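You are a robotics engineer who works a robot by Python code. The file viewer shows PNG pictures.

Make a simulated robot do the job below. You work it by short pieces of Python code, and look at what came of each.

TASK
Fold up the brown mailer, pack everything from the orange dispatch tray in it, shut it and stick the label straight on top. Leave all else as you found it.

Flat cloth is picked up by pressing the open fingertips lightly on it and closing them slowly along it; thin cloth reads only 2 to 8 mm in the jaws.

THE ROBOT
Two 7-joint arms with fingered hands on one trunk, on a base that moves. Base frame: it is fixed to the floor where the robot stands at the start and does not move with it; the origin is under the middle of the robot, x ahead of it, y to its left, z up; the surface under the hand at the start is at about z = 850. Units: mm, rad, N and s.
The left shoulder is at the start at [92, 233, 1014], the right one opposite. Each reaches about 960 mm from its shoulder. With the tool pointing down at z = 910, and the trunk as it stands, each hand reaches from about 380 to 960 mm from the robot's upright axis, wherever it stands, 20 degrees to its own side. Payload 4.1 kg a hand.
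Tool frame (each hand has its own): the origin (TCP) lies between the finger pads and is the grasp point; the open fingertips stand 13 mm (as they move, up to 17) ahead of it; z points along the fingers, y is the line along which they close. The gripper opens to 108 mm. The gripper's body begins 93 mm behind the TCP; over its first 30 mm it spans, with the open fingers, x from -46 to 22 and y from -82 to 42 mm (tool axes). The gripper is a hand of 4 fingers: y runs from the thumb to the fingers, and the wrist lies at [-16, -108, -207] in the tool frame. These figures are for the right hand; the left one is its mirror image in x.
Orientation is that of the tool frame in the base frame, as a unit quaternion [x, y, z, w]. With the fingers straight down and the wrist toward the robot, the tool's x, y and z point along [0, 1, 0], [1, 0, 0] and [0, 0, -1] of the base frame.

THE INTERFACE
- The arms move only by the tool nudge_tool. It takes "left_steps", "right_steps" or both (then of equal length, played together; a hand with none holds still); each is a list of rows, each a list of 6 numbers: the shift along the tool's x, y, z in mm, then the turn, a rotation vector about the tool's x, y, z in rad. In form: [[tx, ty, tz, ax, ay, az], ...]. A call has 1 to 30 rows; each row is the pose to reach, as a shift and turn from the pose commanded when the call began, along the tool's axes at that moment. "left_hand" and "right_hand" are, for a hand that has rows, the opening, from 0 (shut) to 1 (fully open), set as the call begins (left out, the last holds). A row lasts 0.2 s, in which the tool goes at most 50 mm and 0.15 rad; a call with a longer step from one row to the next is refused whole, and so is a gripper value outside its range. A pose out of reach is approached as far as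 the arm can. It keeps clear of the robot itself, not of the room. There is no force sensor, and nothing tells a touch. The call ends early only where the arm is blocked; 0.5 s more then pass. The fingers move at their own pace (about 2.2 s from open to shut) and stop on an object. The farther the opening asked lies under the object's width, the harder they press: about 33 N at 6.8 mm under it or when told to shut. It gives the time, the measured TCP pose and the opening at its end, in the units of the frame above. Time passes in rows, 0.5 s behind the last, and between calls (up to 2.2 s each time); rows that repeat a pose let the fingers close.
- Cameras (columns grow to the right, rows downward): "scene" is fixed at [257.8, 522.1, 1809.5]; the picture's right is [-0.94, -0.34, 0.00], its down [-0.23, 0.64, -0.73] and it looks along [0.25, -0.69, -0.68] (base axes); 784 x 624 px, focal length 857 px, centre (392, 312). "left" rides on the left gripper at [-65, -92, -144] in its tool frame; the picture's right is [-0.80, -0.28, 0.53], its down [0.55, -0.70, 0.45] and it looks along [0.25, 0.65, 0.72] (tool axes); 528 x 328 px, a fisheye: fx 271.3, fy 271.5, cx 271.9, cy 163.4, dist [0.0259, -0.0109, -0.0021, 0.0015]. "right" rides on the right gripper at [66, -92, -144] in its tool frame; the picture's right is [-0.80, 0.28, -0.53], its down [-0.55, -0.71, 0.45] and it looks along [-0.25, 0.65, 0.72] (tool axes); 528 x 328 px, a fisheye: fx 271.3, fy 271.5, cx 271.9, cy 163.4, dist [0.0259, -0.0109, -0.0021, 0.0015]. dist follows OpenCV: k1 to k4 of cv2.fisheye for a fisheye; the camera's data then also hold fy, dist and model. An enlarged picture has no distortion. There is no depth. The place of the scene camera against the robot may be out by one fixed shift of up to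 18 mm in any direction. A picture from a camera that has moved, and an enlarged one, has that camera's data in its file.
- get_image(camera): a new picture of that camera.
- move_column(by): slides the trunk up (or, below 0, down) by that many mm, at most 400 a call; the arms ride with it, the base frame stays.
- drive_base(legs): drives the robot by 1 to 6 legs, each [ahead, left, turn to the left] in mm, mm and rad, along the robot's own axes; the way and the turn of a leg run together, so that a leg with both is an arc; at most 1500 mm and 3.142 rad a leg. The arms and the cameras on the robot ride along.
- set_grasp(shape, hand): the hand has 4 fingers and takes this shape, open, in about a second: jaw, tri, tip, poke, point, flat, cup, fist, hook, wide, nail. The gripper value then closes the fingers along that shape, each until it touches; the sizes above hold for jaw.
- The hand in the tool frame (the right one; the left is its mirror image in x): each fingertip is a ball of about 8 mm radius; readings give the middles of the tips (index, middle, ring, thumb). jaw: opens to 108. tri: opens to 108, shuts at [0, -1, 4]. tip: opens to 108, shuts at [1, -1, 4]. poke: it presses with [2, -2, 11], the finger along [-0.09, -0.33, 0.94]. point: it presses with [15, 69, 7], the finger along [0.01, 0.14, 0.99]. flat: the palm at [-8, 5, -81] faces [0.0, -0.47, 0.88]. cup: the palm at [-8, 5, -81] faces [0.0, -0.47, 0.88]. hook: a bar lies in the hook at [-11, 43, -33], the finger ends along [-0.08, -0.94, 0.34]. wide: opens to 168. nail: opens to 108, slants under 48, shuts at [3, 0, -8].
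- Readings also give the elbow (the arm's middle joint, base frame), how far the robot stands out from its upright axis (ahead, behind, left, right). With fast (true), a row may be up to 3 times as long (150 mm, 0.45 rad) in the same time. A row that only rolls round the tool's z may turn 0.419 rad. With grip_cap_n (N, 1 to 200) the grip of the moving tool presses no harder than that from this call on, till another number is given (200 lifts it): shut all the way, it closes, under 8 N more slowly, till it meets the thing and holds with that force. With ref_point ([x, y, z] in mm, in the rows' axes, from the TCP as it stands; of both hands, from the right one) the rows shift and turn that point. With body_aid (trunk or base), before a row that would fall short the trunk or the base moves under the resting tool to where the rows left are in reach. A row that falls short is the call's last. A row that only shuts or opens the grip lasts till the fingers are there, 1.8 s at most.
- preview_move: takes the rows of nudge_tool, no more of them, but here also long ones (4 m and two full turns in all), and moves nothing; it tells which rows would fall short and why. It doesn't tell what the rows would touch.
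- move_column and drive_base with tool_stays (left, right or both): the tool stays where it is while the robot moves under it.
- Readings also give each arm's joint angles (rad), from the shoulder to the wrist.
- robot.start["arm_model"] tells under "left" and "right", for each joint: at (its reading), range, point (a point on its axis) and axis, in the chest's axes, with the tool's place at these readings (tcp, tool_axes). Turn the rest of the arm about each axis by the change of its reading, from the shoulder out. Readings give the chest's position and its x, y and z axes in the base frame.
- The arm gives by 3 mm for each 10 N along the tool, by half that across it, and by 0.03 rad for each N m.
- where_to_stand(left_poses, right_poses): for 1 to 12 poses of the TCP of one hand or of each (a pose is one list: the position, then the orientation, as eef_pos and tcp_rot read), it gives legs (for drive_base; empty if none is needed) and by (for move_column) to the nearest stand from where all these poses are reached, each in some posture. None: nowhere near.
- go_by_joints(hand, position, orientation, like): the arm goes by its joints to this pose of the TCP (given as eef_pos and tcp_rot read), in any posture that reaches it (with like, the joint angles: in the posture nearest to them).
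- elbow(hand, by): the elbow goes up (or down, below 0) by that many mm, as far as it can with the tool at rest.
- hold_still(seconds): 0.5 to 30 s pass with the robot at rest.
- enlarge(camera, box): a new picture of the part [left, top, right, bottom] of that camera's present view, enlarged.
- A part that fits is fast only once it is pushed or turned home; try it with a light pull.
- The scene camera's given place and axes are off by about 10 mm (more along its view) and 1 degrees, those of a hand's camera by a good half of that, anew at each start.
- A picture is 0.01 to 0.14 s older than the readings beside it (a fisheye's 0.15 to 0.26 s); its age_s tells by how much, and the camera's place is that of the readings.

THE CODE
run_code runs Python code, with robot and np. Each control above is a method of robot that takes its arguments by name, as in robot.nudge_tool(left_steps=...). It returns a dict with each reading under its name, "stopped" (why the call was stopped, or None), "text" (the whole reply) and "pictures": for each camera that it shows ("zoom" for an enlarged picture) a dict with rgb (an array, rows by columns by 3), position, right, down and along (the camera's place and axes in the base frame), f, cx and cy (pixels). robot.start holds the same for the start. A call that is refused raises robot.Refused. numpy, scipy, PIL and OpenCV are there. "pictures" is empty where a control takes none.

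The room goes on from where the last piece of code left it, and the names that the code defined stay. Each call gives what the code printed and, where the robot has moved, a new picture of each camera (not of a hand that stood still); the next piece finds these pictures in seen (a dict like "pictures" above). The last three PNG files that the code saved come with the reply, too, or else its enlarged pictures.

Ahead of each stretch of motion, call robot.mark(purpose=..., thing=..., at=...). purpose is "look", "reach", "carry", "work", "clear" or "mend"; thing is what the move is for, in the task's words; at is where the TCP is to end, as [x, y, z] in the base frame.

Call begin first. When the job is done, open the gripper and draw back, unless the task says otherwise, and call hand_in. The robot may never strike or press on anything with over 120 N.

Request:
begin()

```text
The code runs in /workdir/runs/start0.
t: 0.0
left_eef_pos: [674.1, -13.6, 1042.1]
left_tcp_rot: [0.706, 0.708, 0.0, -0.002]
left_opening: 107.7
left_shape: jaw
left_fingertips: [[-9.5, 61.3, 4.4], [10.2, 60.7, 3.7], [28.0, 62.1, -0.3], [7.1, -60.9, 2.3]]
left_joint angles: [1.562, 0.452, -0.731, 1.653, 0.948, -1.972, 1.206]
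left_elbow: [474.4, 263.6, 1044.7]
right_eef_pos: [399.5, -539.4, 1069.5]
right_tcp_rot: [0.707, 0.707, -0.001, -0.001]
right_opening: 107.8
right_shape: jaw
right_fingertips: [[8.9, 61.0, 4.3], [-10.1, 61.7, 4.3], [-27.9, 61.7, 0.3], [-7.9, -60.9, 1.8]]
right_joint angles: [-0.152, 1.58, 1.051, 2.079, 1.728, -1.778, 0.499]
right_elbow: [71.4, -621.9, 1022.7]
trunk travel left (down, up): [-500.0, 440.0]
robot x, y, heading: [2.0, 2.0, 0.001]
stands out: [756.0, 289.0, 331.0, 695.0]
chest position: [3.5, -2.6, 992.6]
chest axes: [[1.0, 0.0, -0.0033], [0.0, 1.0, 0.0022], [0.0033, -0.0022, 1.0]]
at 0 s; pictures: scene, right, left
```

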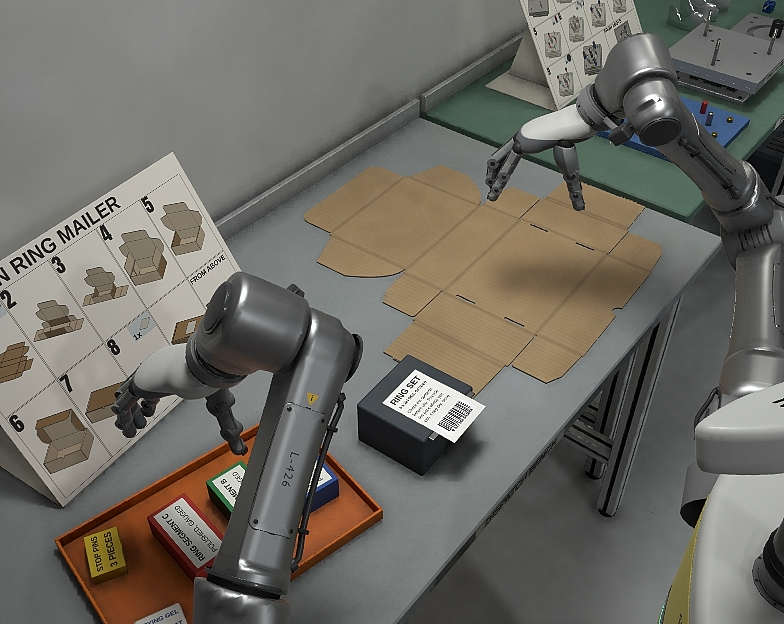

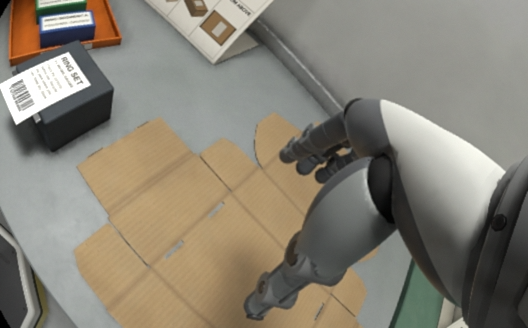

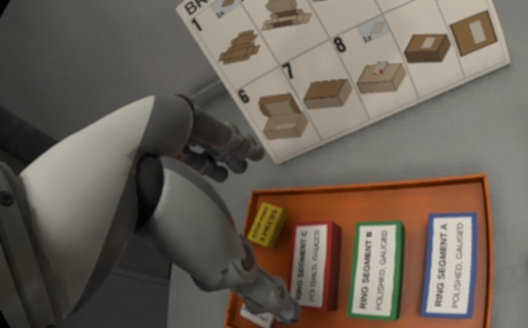

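```python
import json
from PIL import Image
print(robot.start.keys())
print(robot.start['arm_model'])
for k,v in robot.start['pictures'].items():
    print(k,{a:(b if a!='rgb' else b.shape) for a,b in v.items()})
z=robot.enlarge(camera='scene',box=[0,140,260,510]); Image.fromarray(z['pictures']['zoom']['rgb']).save('a.png')
print({a:(b if a!='rgb' else b.shape) for a,b in z['pictures']['zoom'].items()})
z=robot.enlarge(camera='scene',box=[290,140,680,420]); Image.fromarray(z['pictures']['zoom']['rgb']).save('b.png')
z=robot.enlarge(camera='left',box=[180,0,528,170]); Image.fromarray(z['pictures']['zoom']['rgb']).save('c.png')
```

```text
dict_keys(['stopped', 'text', 't', 'left_eef_pos', 'left_tcp_rot', 'left_opening', 'left_shape', 'left_fingertips', 'left_joint angles', 'left_elbow', 'right_eef_pos', 'right_tcp_rot', 'right_opening', 'right_shape', 'right_fingertips', 'right_joint angles', 'right_elbow', 'trunk travel left (down, up)', 'robot x, y, heading', 'stands out', 'chest position', 'chest axes', 'pictures', 'arm_model'])
{'left': {'at': [1.5619, 0.45239, -0.73094, 1.65283, 0.94754, -1.9724, 1.20602], 'range': [[-1.15192, 2.96706], [-0.40143, 2.56563], [-2.56563, 2.56563], [0.03491, 2.51327], [-2.86234, 2.86234], [-2.00713, 2.00713], [-3.00197, 3.00197]], 'point': [[66.7, 167.8, 0.2], [88.4, 235.1, 20.7], [201.9, 252.1, 25.2], [470.1, 264.9, 52.1], [504.1, 176.6, 108.8], [558.1, 7.4, 260.7], [591.4, 7.3, 217.0]], 'axis': [[0.001, -0.956, -0.2934], [0.0058, -0.2934, 0.956], [-0.9883, -0.1477, -0.0394], [0.1099, -0.5073, -0.8547], [-0.0249, 0.8583, -0.5126], [-0.7427, -0.3591, -0.5652], [-0.6062, 0.002, 0.7953]], 'slides': [False, False, False, False, False, False, False], 'tcp': [667.5, -9.4, 54.4], 'tool_axes': [[-0.0009, 1.0, -0.0031], [1.0, 0.0009, 0.0055], [0.0055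, -0.0031, -1.0]]}, 'right': {'at': [-0.15184, 1.579, 1.05051, 2.07799, 1.7284, -1.77814, 0.49951], 'range': [[-1.15192, 2.96706], [-0.40143, 2.56563], [-2.56563, 2.56563], [0.03491, 2.51327], [-2.86234, 2.86234], [-2.00713, 2.00713], [-3.00197, 3.00197]], 'point': [[66.7, -163.5, 0.9], [63.4, -237.0, 1.3], [58.4, -351.7, 2.8], [66.1, -620.0, 31.3], [133.3, -598.0, 115.9], [283.5, -549.4, 288.3], [316.8, -549.6, 244.6]], 'axis': [[-0.001, -0.9547, 0.2976], [-0.989, 0.045, 0.1412], [-0.0436, -0.999, 0.0134], [-0.7877, 0.0426, 0.6146], [0.5584, 0.471, 0.6829], [0.3808, -0.8769, 0.2935], [0.6064, -0.0028, -0.7952]], 'slides': [False, False, False, False, False, False, False], 'tcp': [392.9, -534.0, 81.9], 'tool_axes': [[0.0001, 1.0, -0.0035], [1.0, -0.0001, 0.0057], [0.0057, -0.0035, -1.0]]}}
scene {'position': array([ 257.8,  522.1, 1809.5]), 'right': array([-0.9422, -0.335 ,  0.    ]), 'down': array([-0.2274,  0.6397, -0.7342]), 'along': array([ 0.2459, -0.6918, -0.6789]), 'f': 857.2, 'cx': 392.0, 'cy': 312.0, 'age_s': 0.036, 'rgb': (624, 784, 3)}
right {'position': array([ 309.5, -473.7, 1214.7]), 'right': array([ 0.2847, -0.7979,  0.5313]), 'down': array([-0.7053, -0.5496, -0.4478]), 'along': array([ 0.6493, -0.2472, -0.7193]), 'f': 271.3, 'cx': 271.9, 'cy': 163.4, 'fy': 271.5, 'dist': array([ 0.0259, -0.0109, -0.0021,  0.0015]), 'model': 'fisheye', 'age_s': 0.163, 'rgb': (328, 528, 3)}
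left {'position': array([ 582.7,  -80.3, 1185.8]), 'right': array([-0.2837, -0.7977, -0.5321]), 'down': array([-0.7066,  0.5492, -0.4464]), 'along': array([ 0.6482,  0.2494, -0.7194]), 'f': 271.3, 'cx': 271.9, 'cy': 163.4, 'fy': 271.5, 'dist': array([ 0.0259, -0.0109, -0.0021,  0.0015]), 'model': 'fisheye', 'age_s': 0.181, 'rgb': (328, 528, 3)}
{'position': array([ 257.8,  522.1, 1809.5]), 'right': array([-0.9422, -0.335 ,  0.    ]), 'down': array([-0.2274,  0.6397, -0.7342]), 'along': array([ 0.2459, -0.6918, -0.6789]), 'f': 1445.7, 'cx': 661.1, 'cy': 290.1, 'age_s': 0.036, 'rgb': (624, 784, 3)}
at 0 s; pictures: a.png, b.png, c.png
```

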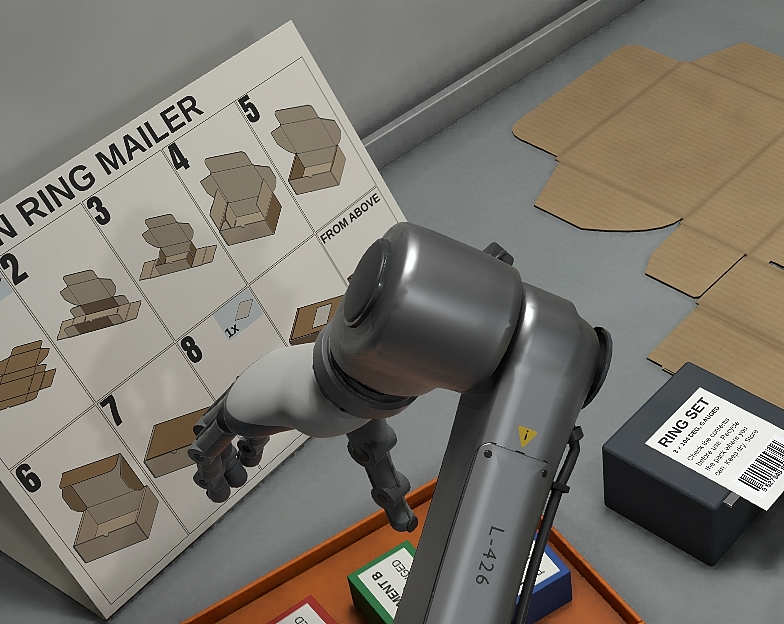

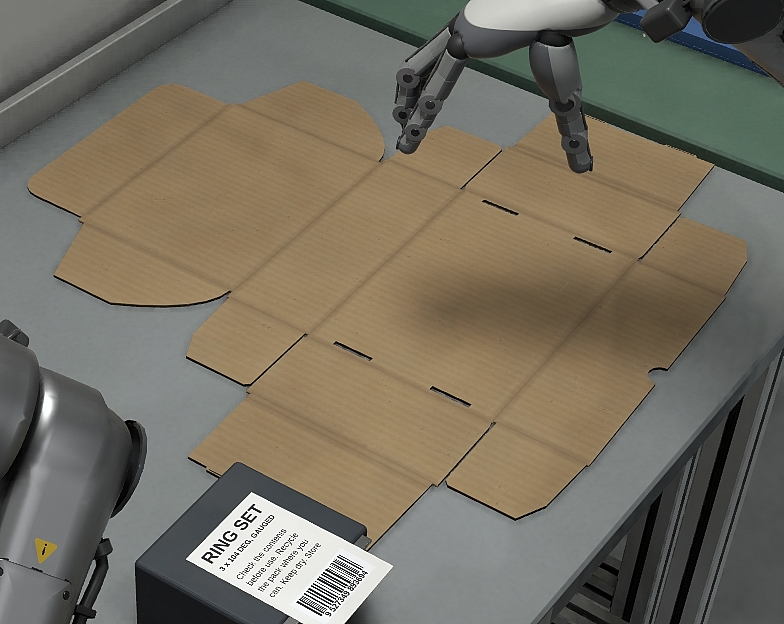

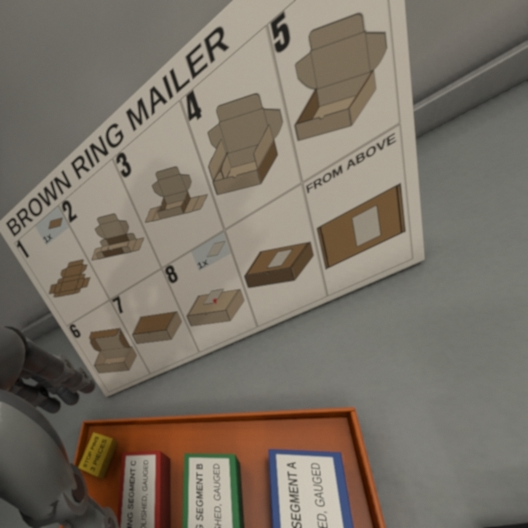

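```python
def zoom(cam,box,name):
    z=robot.enlarge(camera=cam,box=box); p=z['pictures']['zoom']; Image.fromarray(p['rgb']).save(name); return p
zoom('scene',[0,255,140,385],'a.png')
zoom('scene',[100,180,230,310],'b.png')
zoom('scene',[20,370,150,490],'c.png')
```

```text
at 0 s; pictures: a.png, b.png, c.png
```

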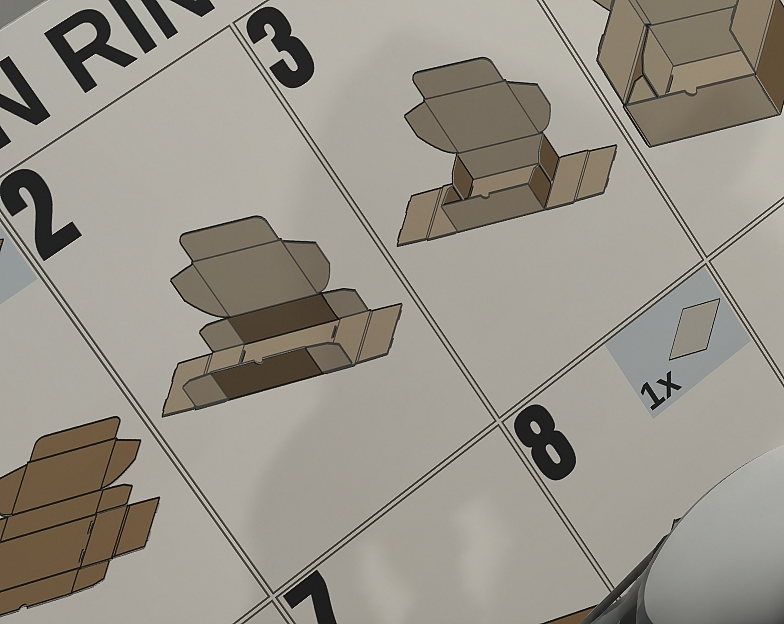

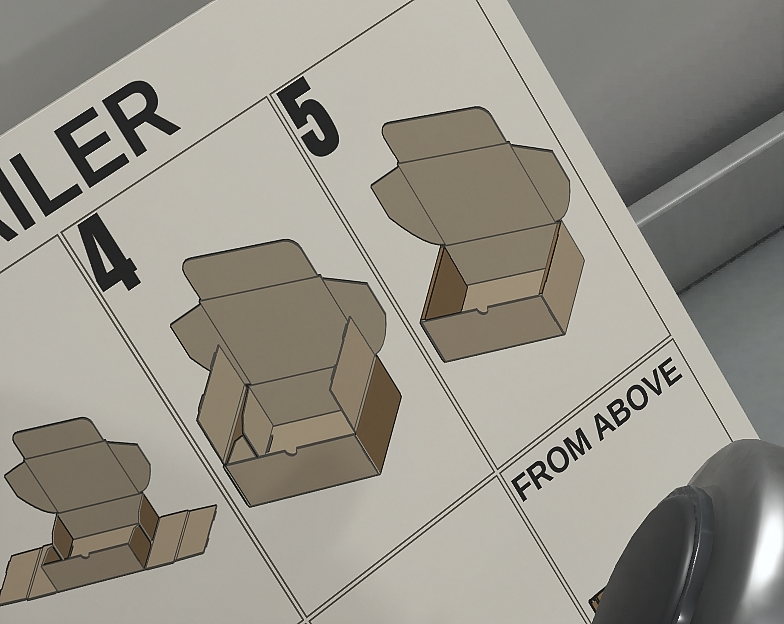

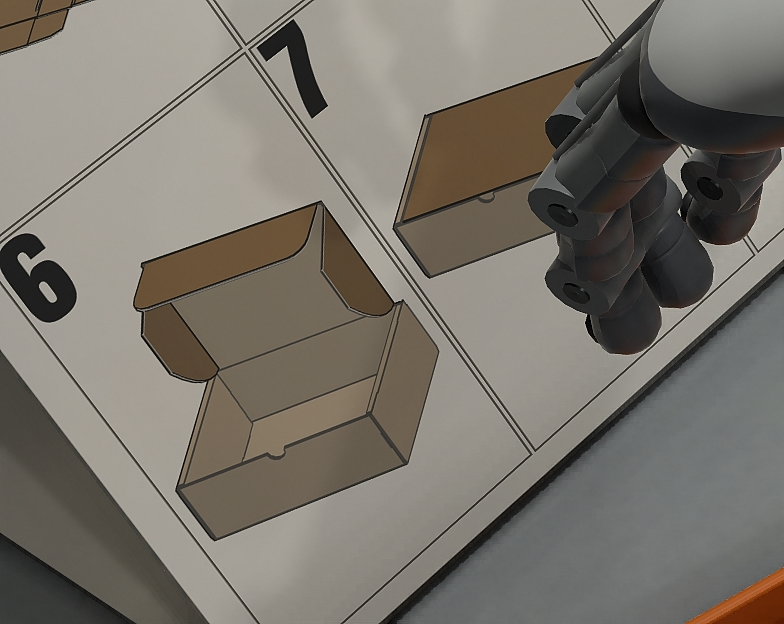

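```python
zoom('left',[330,0,520,120],'a.png')
zoom('left',[210,160,510,328],'b.png')
zoom('scene',[40,400,400,624],'c.png')
```

```text
at 0 s; pictures: a.png, b.png, c.png
```

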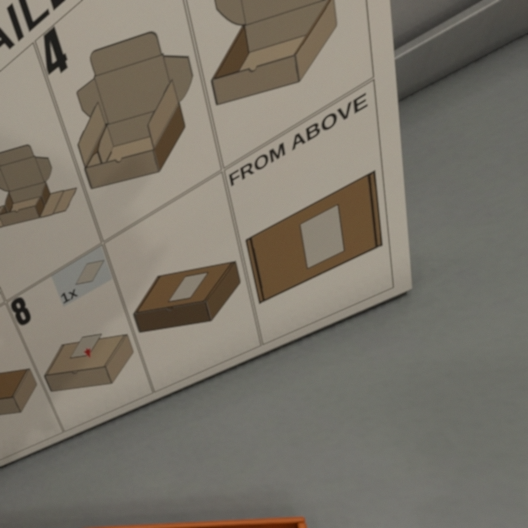

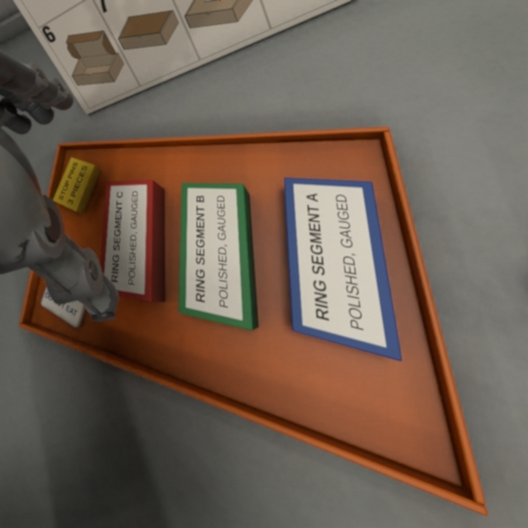

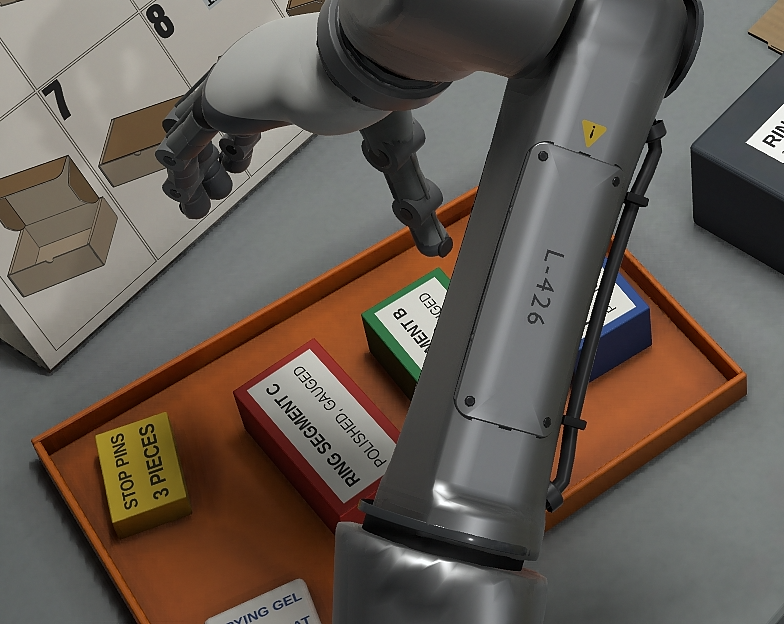

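```python
import cv2
from scipy.spatial.transform import Rotation as Rot
np.set_printoptions(precision=1,suppress=True,linewidth=160)
def proj(p,P):
    P=np.asarray(P,float); d=P-p['position']
    x=d@p['right']; y=d@p['down']; z=d@p['along']
    if p.get('model')=='fisheye':
        r=np.hypot(x,y); th=np.arctan2(r,z); k=p['dist']
        td=th*(1+k[0]*th**2+k[1]*th**4+k[2]*th**6+k[3]*th**8)
        s=td/np.maximum(r,1e-9)
        return np.stack([p['cx']+p['f']*x*s,p['cy']+p['fy']*y*s],-1)
    return np.stack([p['cx']+p['f']*x/z,p['cy']+p['f']*y/z],-1)
def ray(p,u,v):
    if p.get('model')=='fisheye':
        a=(u-p['cx'])/p['f']; b=(v-p['cy'])/p['fy']; td=np.hypot(a,b); th=td; k=p['dist']
        for i in range(30): th=td/(1+k[0]*th**2+k[1]*th**4+k[2]*th**6+k[3]*th**8)
        s=np.sin(th)/max(td,1e-9)
        d=a*s*p['right']+b*s*p['down']+np.cos(th)*p['along']
    else:
        d=(u-p['cx'])/p['f']*p['right']+(v-p['cy'])/p['f']*p['down']+p['along']
    return d/np.linalg.norm(d)
def bp(p,u,v,z=850):
    d=ray(p,u,v); t=(z-p['position'][2])/d[2]; return p['position']+t*d
def ortho(p,x0,x1,y0,y1,z=850,s=1.5,grid=50):
    # image: up = +x, left = +y
    xs=x1-np.arange(int((x1-x0)*s))/s; ys=y1-np.arange(int((y1-y0)*s))/s
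    X,Y=np.meshgrid(xs,ys,indexing='ij'); uv=proj(p,np.stack([X,Y,np.full_like(X,z)],-1)).astype(np.float32)
    im=cv2.remap(p['rgb'],uv[...,0]-0.5*0,uv[...,1]-0.5*0,cv2.INTER_CUBIC)
    if grid:
        for x in range(int(np.ceil(x0/grid)*grid),int(x1),grid):
            r=int((x1-x)*s); cv2.line(im,(0,r),(12,r),(255,255,0),1); cv2.putText(im,str(x),(14,r+4),0,0.4,(255,255,0),1)
            for y in range(int(np.ceil(y0/grid)*grid),int(y1),grid):
                cv2.circle(im,(int((y1-y)*s),r),1,(0,255,255),-1)
        for y in range(int(np.ceil(y0/grid)*grid),int(y1),grid):
            c=int((y1-y)*s); cv2.line(im,(c,0),(c,12),(255,255,0),1); cv2.putText(im,str(y),(c-14,24),0,0.4,(255,255,0),1)
    return im
def save(im,n): Image.fromarray(im).save(n)
S0=robot.start['pictures']
zb=zoom('scene',[290,140,680,420],'z.png')
save(ortho(zb,230,950,-850,-150,s=1.4),'a.png')
save(ortho(S0['right'],230,950,-850,-150,s=1.4),'b.png')
save(ortho(S0['scene'],150,1100,-950,350,s=0.8),'c.png')
```

```text
at 0 s; pictures: a.png, b.png, c.png
```

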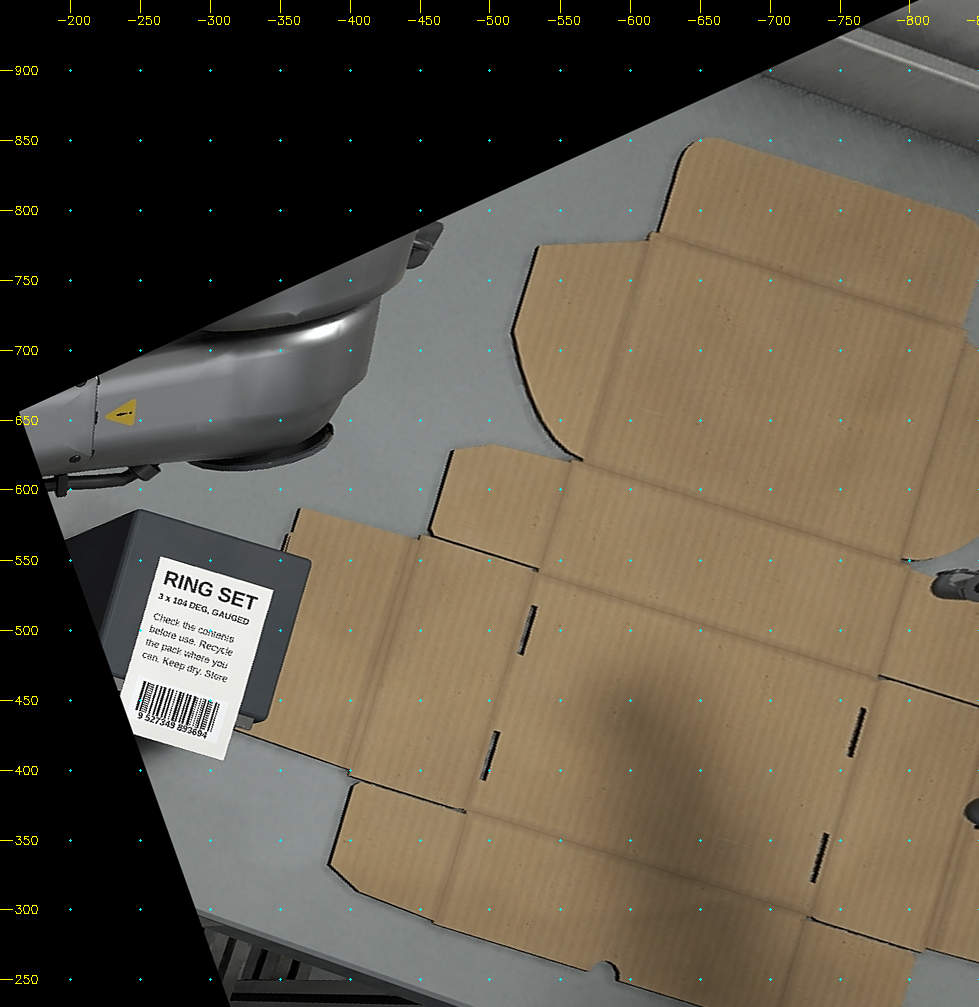

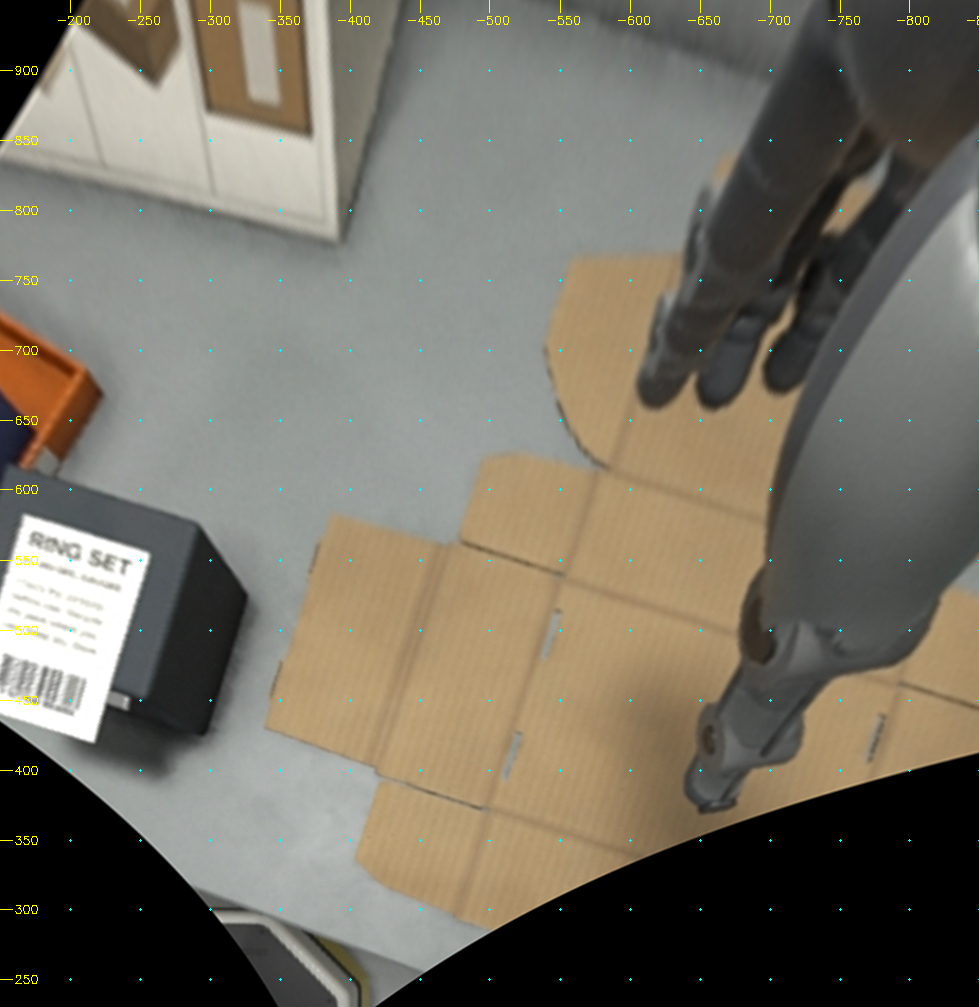

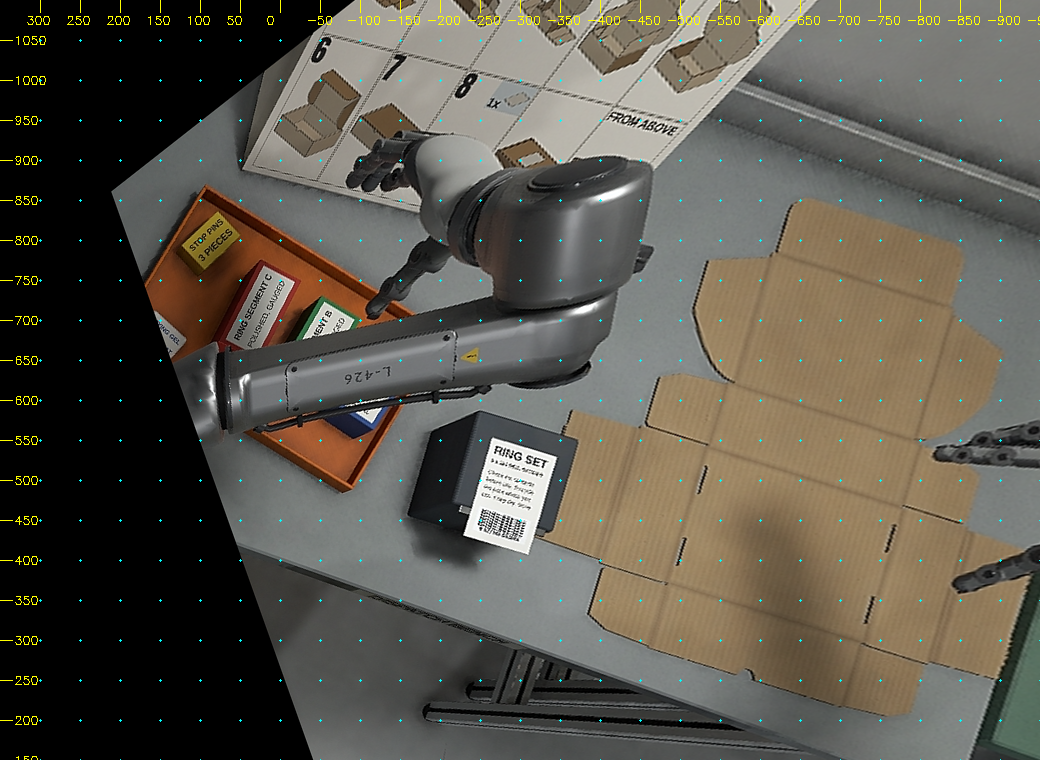

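```python
Z={}
Z[0]=zoom('scene',[295,160,425,290],'a.png')
Z[1]=zoom('scene',[375,270,505,400],'b.png')
Z[2]=zoom('scene',[490,280,630,392],'c.png')
```

```text
at 0 s; pictures: a.png, b.png, c.png
```

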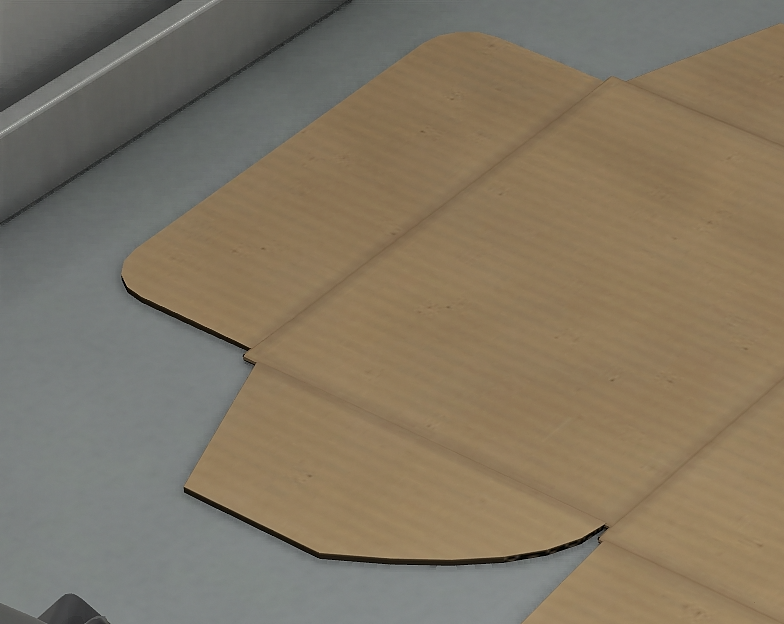

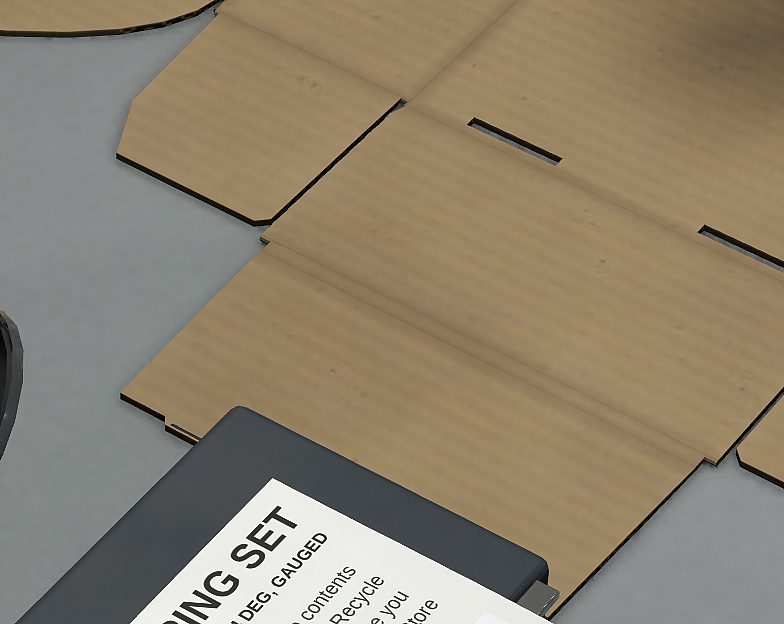

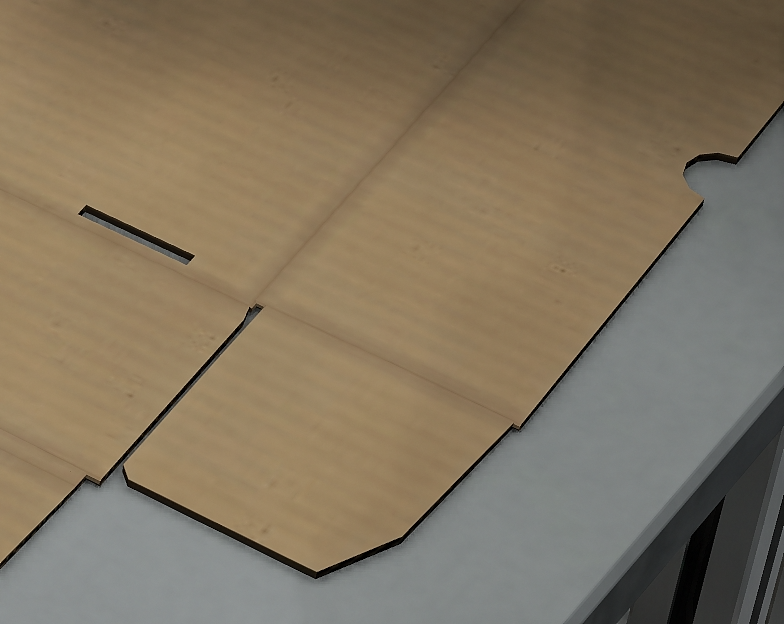

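```python
Z[3]=zoom('scene',[530,160,730,320],'a.png')
Z[4]=zoom('scene',[410,150,560,270],'b.png')
Z[5]=zoom('scene',[345,345,505,485],'c.png')
```

```text
at 0 s; pictures: a.png, b.png, c.png
```

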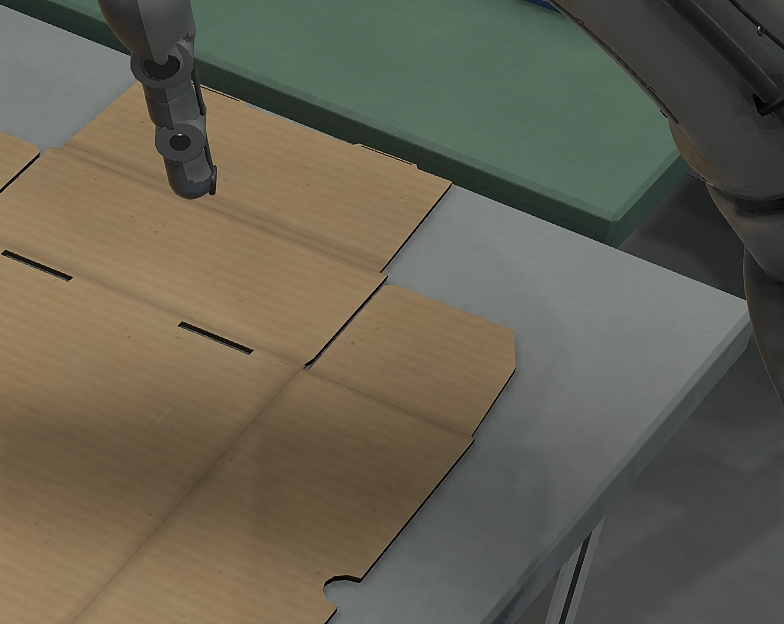

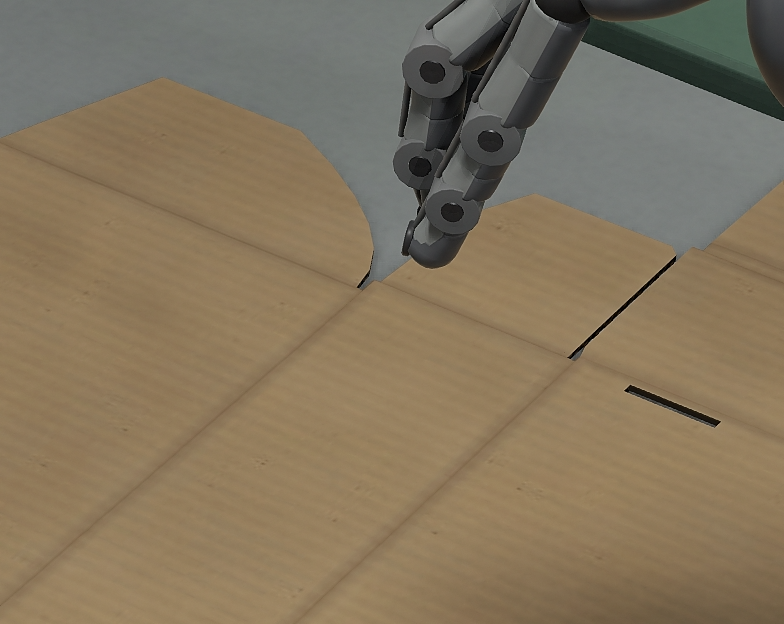

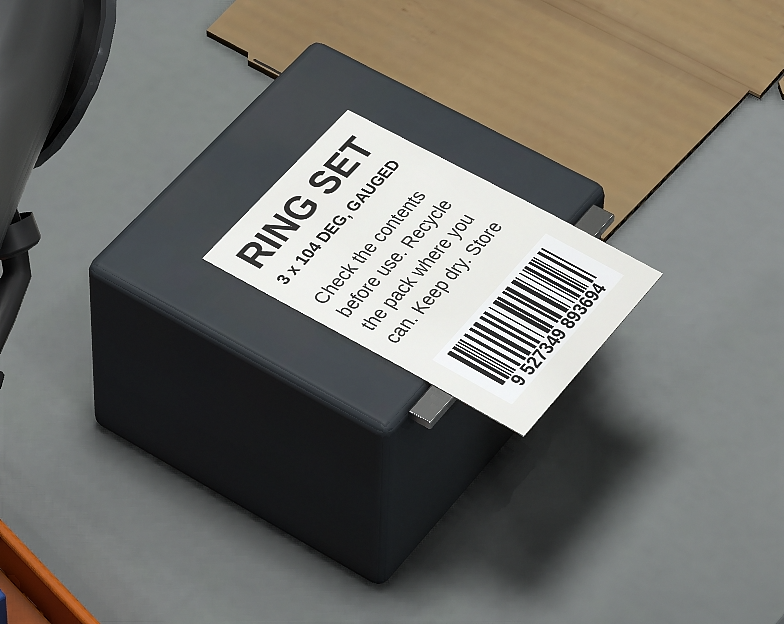

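```python
pts={'BL':(1,404,102),'slotLB0':(1,472,119),'slotLB1':(1,562,160),'slotLF0':(1,703,226),'owLB':(1,261,238),'iwLB':(1,121,394),'owLF':(1,717,462),'earBL_a':(1,117,154),'earBL_b':(1,255,221),'earBL_c':(1,133,98),'tabL':(1,165,426),'spLB':(1,268,243),
'FL':(2,254,307),'fwTL':(2,521,428),'n0':(2,703,202),'n1':(2,737,160),'ndeep':(2,686,168),'earFL_a':(2,316,573),'earFL_b':(2,403,539),'earFL_c':(2,127,482),'earFL_r':(2,513,425),'slotLF_a':(2,86,206),'slotLF_b':(2,194,256),'slotLF_c':(2,79,214),'slotLF_d':(2,188,264),
'FR':(3,306,368),'fwTR':(3,474,439),'iwRF':(3,452,183),'owRF':(3,387,277),'earFR_a':(3,514,331),'earFR_b':(3,515,369),'tabR0':(3,356,143),'tabR1':(3,416,164),
'BR':(4,575,359),'bwTR':(4,377,282),'dustR_a':(4,163,78),'dustR_b':(4,300,131),'earBR_a':(4,537,194),
'bwTL':(0,600,540),'lidFL':(0,244,355),'lidFR':(0,611,77),'dustL_a':(0,184,487),'dustL_b':(0,320,554),'dustL_c':(0,440,561),'dustL_d':(0,510,557),'dustL_e':(0,607,525),'dustL_r':(0,255,363),'tuckL':(0,127,287),'tuckL2':(0,135,248),'tuckR2':(0,430,40),'tuckR':(0,495,38),'tuckLr':(0,251,348),
'tabledgeF0':(2,565,623),'tabledgeF1':(2,783,368),'tabCorner':(3,746,300),'tabR':(3,200,88),'back0':(0,0,224),'back1':(0,352,2)}
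W={k:bp(Z[i],u,v,853 if not (k.startswith('tabl') or k in('tabCorner','tabR','back0','back1')) else 850) for k,(i,u,v) in pts.items()}
c=(W['BL']+W['BR']+W['FL']+W['FR'])/4
e=(W['BL']-W['BR']+W['FL']-W['FR']); e/=np.linalg.norm(e); f=np.array([e[1],-e[0],0])
print(c,np.degrees(np.arctan2(f[1],f[0])))
for k,v in W.items(): print(k,v,' fwd %.1f left %.1f'%((v-c)@f,(v-c)@e))
st=robot.start
for h in('left','right'):
    R=Rot.from_quat(st[h+'_tcp_rot']).as_matrix(); T=np.array(st[h+'_eef_pos'])+np.array(st[h+'_fingertips'])@R.T
    print(h,T,proj(S0['scene'],T),proj(S0[h],T))
```

```text
[ 417.6 -625.8  853. ] -17.419204139967988
BL [ 541.2 -529.7  853. ]  fwd 89.2 left 128.6
slotLB0 [ 516.1 -529.1  853. ]  fwd 65.1 left 121.7
slotLB1 [ 480.7 -519.   853. ]  fwd 28.3 left 120.8
slotLF0 [ 426.6 -502.8  853. ]  fwd -28.3 left 120.1
owLB [ 566.4 -446.7  853. ]  fwd 88.3 left 215.4
iwLB [ 585.8 -361.1  853. ]  fwd 81.2 left 302.9
owLF [ 395.4 -396.4  853. ]  fwd -89.9 left 212.2
earBL_a [ 627.  -470.3  853. ]  fwd 153.2 left 211.0
earBL_b [ 571.  -454.1  853. ]  fwd 94.9 left 209.8
earBL_c [ 631.7 -499.8  853. ]  fwd 166.6 left 184.3
tabL [ 567.4 -352.2  853. ]  fwd 61.0 left 305.8
spLB [ 563.4 -445.2  853. ]  fwd 85.0 left 215.9
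FL [ 370.5 -478.   853. ]  fwd -89.2 left 126.9
fwTL [ 289.7 -455.4  853. ]  fwd -173.1 left 124.2
n0 [ 256.1 -565.5  853. ]  fwd -172.2 left 9.1
n1 [ 249.4 -587.2  853. ]  fwd -172.1 left -13.6
ndeep [ 263.1 -578.6  853. ]  fwd -161.6 left -1.3
earFL_a [ 332.1 -382.3  853. ]  fwd -154.5 left 206.7
earFL_b [ 312.4 -402.6  853. ]  fwd -167.2 left 181.5
earFL_c [ 388.4 -398.3  853. ]  fwd -96.0 left 208.3
earFL_r [ 292.  -455.8  853. ]  fwd -170.7 left 124.5
slotLF_a [ 426.2 -503.2  853. ]  fwd -28.5 left 119.5
slotLF_b [ 391.6 -493.   853. ]  fwd -64.6 left 118.9
slotLF_c [ 427.3 -499.2  853. ]  fwd -28.7 left 123.7
slotLF_d [ 392.4 -489.1  853. ]  fwd -65.0 left 122.8
FR [ 294.  -722.6  853. ]  fwd -89.0 left -129.4
fwTR [ 215.8 -697.3  853. ]  fwd -171.2 left -128.7
iwRF [ 250.1 -889.7  853. ]  fwd -80.8 left -302.0
owRF [ 269.1 -803.5  853. ]  fwd -88.5 left -214.0
earFR_a [ 208.1 -781.9  853. ]  fwd -153.2 left -211.6
earFR_b [ 204.4 -753.7  853. ]  fwd -165.1 left -185.9
tabR0 [ 299.1 -907.9  853. ]  fwd -28.6 left -304.6
tabR1 [ 268.8 -899.8  853. ]  fwd -60.0 left -306.1
BR [ 464.7 -772.8  853. ]  fwd 89.0 left -126.1
bwTR [ 543.9 -794.5  853. ]  fwd 171.0 left -123.2
dustR_a [ 657.5 -897.3  853. ]  fwd 310.2 left -187.3
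dustR_b [ 597.4 -879.8  853. ]  fwd 247.6 left -188.6
earBR_a [ 502.1 -869.1  853. ]  fwd 153.4 left -206.9
bwTL [ 619.5 -554.   853. ]  fwd 171.1 left 128.9
lidFL [ 782.4 -611.7  853. ]  fwd 343.8 left 122.7
lidFR [ 711.8 -836.   853. ]  fwd 343.6 left -112.5
dustL_a [ 772.6 -531.4  853. ]  fwd 310.5 left 196.3
dustL_b [ 711.7 -512.9  853. ]  fwd 246.8 left 195.7
dustL_c [ 669.7 -523.7  853. ]  fwd 210.0 left 172.8
dustL_d [ 646.8 -534.2  853. ]  fwd 191.3 left 156.0
dustL_e [ 619.8 -562.8  853. ]  fwd 174.1 left 120.6
dustL_r [ 776.5 -608.5  853. ]  fwd 337.3 left 123.9
tuckL [ 841.7 -636.3  853. ]  fwd 407.8 left 116.9
tuckL2 [ 849.1 -660.7  853. ]  fwd 422.1 left 95.8
tuckR2 [ 792.1 -836.6  853. ]  fwd 420.4 left -89.1
tuckR [ 767.  -847.2  853. ]  fwd 399.6 left -106.6
tuckLr [ 781.5 -616.6  853. ]  fwd 344.5 left 117.7
tabledgeF0 [ 265.4 -389.6  850. ]  fwd -215.9 left 179.8
tabledgeF1 [ 224.  -507.1  850. ]  fwd -220.3 left 55.3
tabCorner [ 108.6 -846.   850. ]  fwd -228.9 left -302.6
tabR [ 380.7 -934.2  850. ]  fwd 57.1 left -305.4
back0 [ 907.8 -661.2  850. ]  fwd 478.3 left 112.9
back1 [ 835.3 -857.   850. ]  fwd 467.7 left -95.6
left [[ 735.4  -22.9 1037.5]
 [ 734.8   -3.2 1038.3]
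 [ 736.1   14.6 1042.3]
 [ 613.2   -6.7 1040. ]] [[166.9 404.2]
 [158.6 415.9]
 [148.9 424.5]
 [253.4 440.2]] [[259.3 150.8]
 [240.4 164.3]
 [221.1 172.6]
 [289.5 308.3]]
right [[ 460.5 -530.5 1065. ]
 [ 461.2 -549.5 1065. ]
 [ 461.2 -567.3 1069. ]
 [ 338.6 -547.3 1067.9]] [[500.  196.6]
 [502.6 189.6]
 [505.7 181.1]
 [583.5 204.8]] [[282.7 153.2]
 [300.9 165.4]
 [319.9 174.9]
 [253.  311. ]]
at 0 s; pictures: none, as the robot has not moved
```

```python
zt=zoom('scene',[190,385,280,465],'a.png')
zf=zoom('scene',[95,365,185,445],'b.png')
zr=zoom('scene',[470,120,600,225],'c.png')
```

```text
at 0 s; pictures: a.png, b.png, c.png
```

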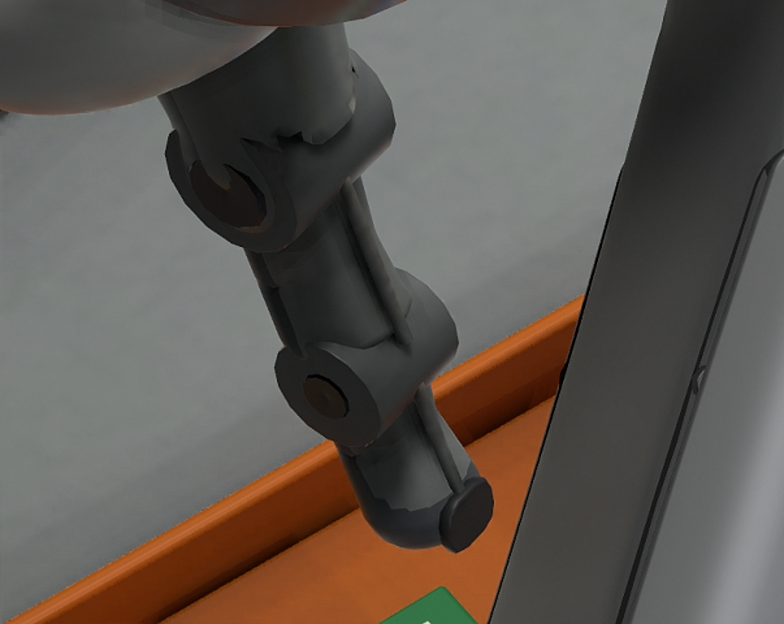

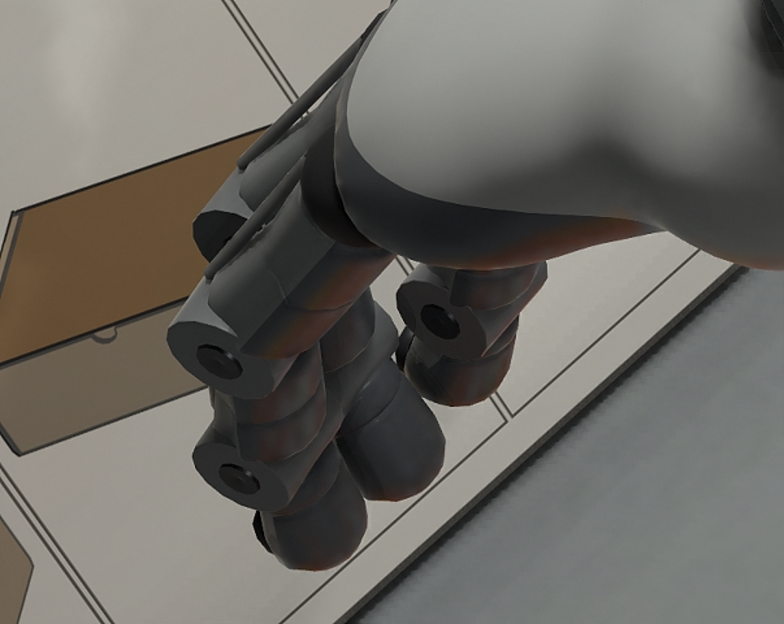

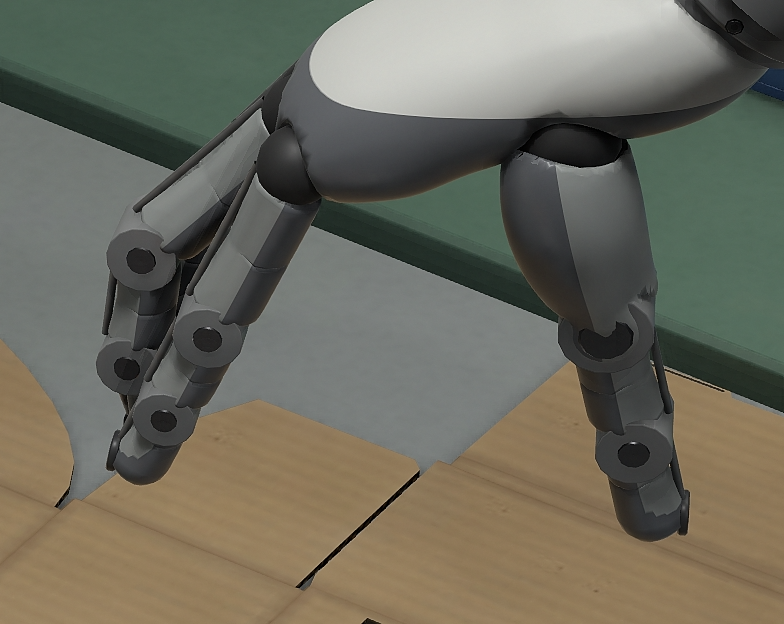

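```python
ra=zoom('right',[220,110,380,328],'a.png')
rb=zoom('right',[60,100,280,328],'b.png')
la=zoom('left',[180,110,340,328],'c.png')
for h,p in(('right',ra),('left',la)):
    R=Rot.from_quat(st[h+'_tcp_rot']).as_matrix(); T=np.array(st[h+'_eef_pos'])+np.array(st[h+'_fingertips'])@R.T
    print(h,proj(p,T),{a:(b if a!='rgb' else b.shape) for a,b in p.items()})
```

```text
right [[213.1  96.5]
 [250.9 121.8]
 [291.  141.6]
 [147.3 454.9]] {'position': array([ 309.5, -473.7, 1214.7]), 'right': array([ 0.3, -0.8,  0.5]), 'down': array([-0.7, -0.5, -0.4]), 'along': array([ 0.6, -0.2, -0.7]), 'f': 561.8, 'cx': 190.6, 'cy': 117.6, 'age_s': 0.163, 'rgb': (528, 528, 3)}
left [[268.6  91.3]
 [228.4 119.7]
 [186.9 137.4]
 [335.9 453.5]] {'position': array([ 582.7,  -80.3, 1185.8]), 'right': array([-0.3, -0.8, -0.5]), 'down': array([-0.7,  0.5, -0.4]), 'along': array([ 0.6,  0.2, -0.7]), 'f': 571.6, 'cx': 295.1, 'cy': 117.8, 'age_s': 0.181, 'rgb': (528, 528, 3)}
at 0 s; pictures: a.png, b.png, c.png
```

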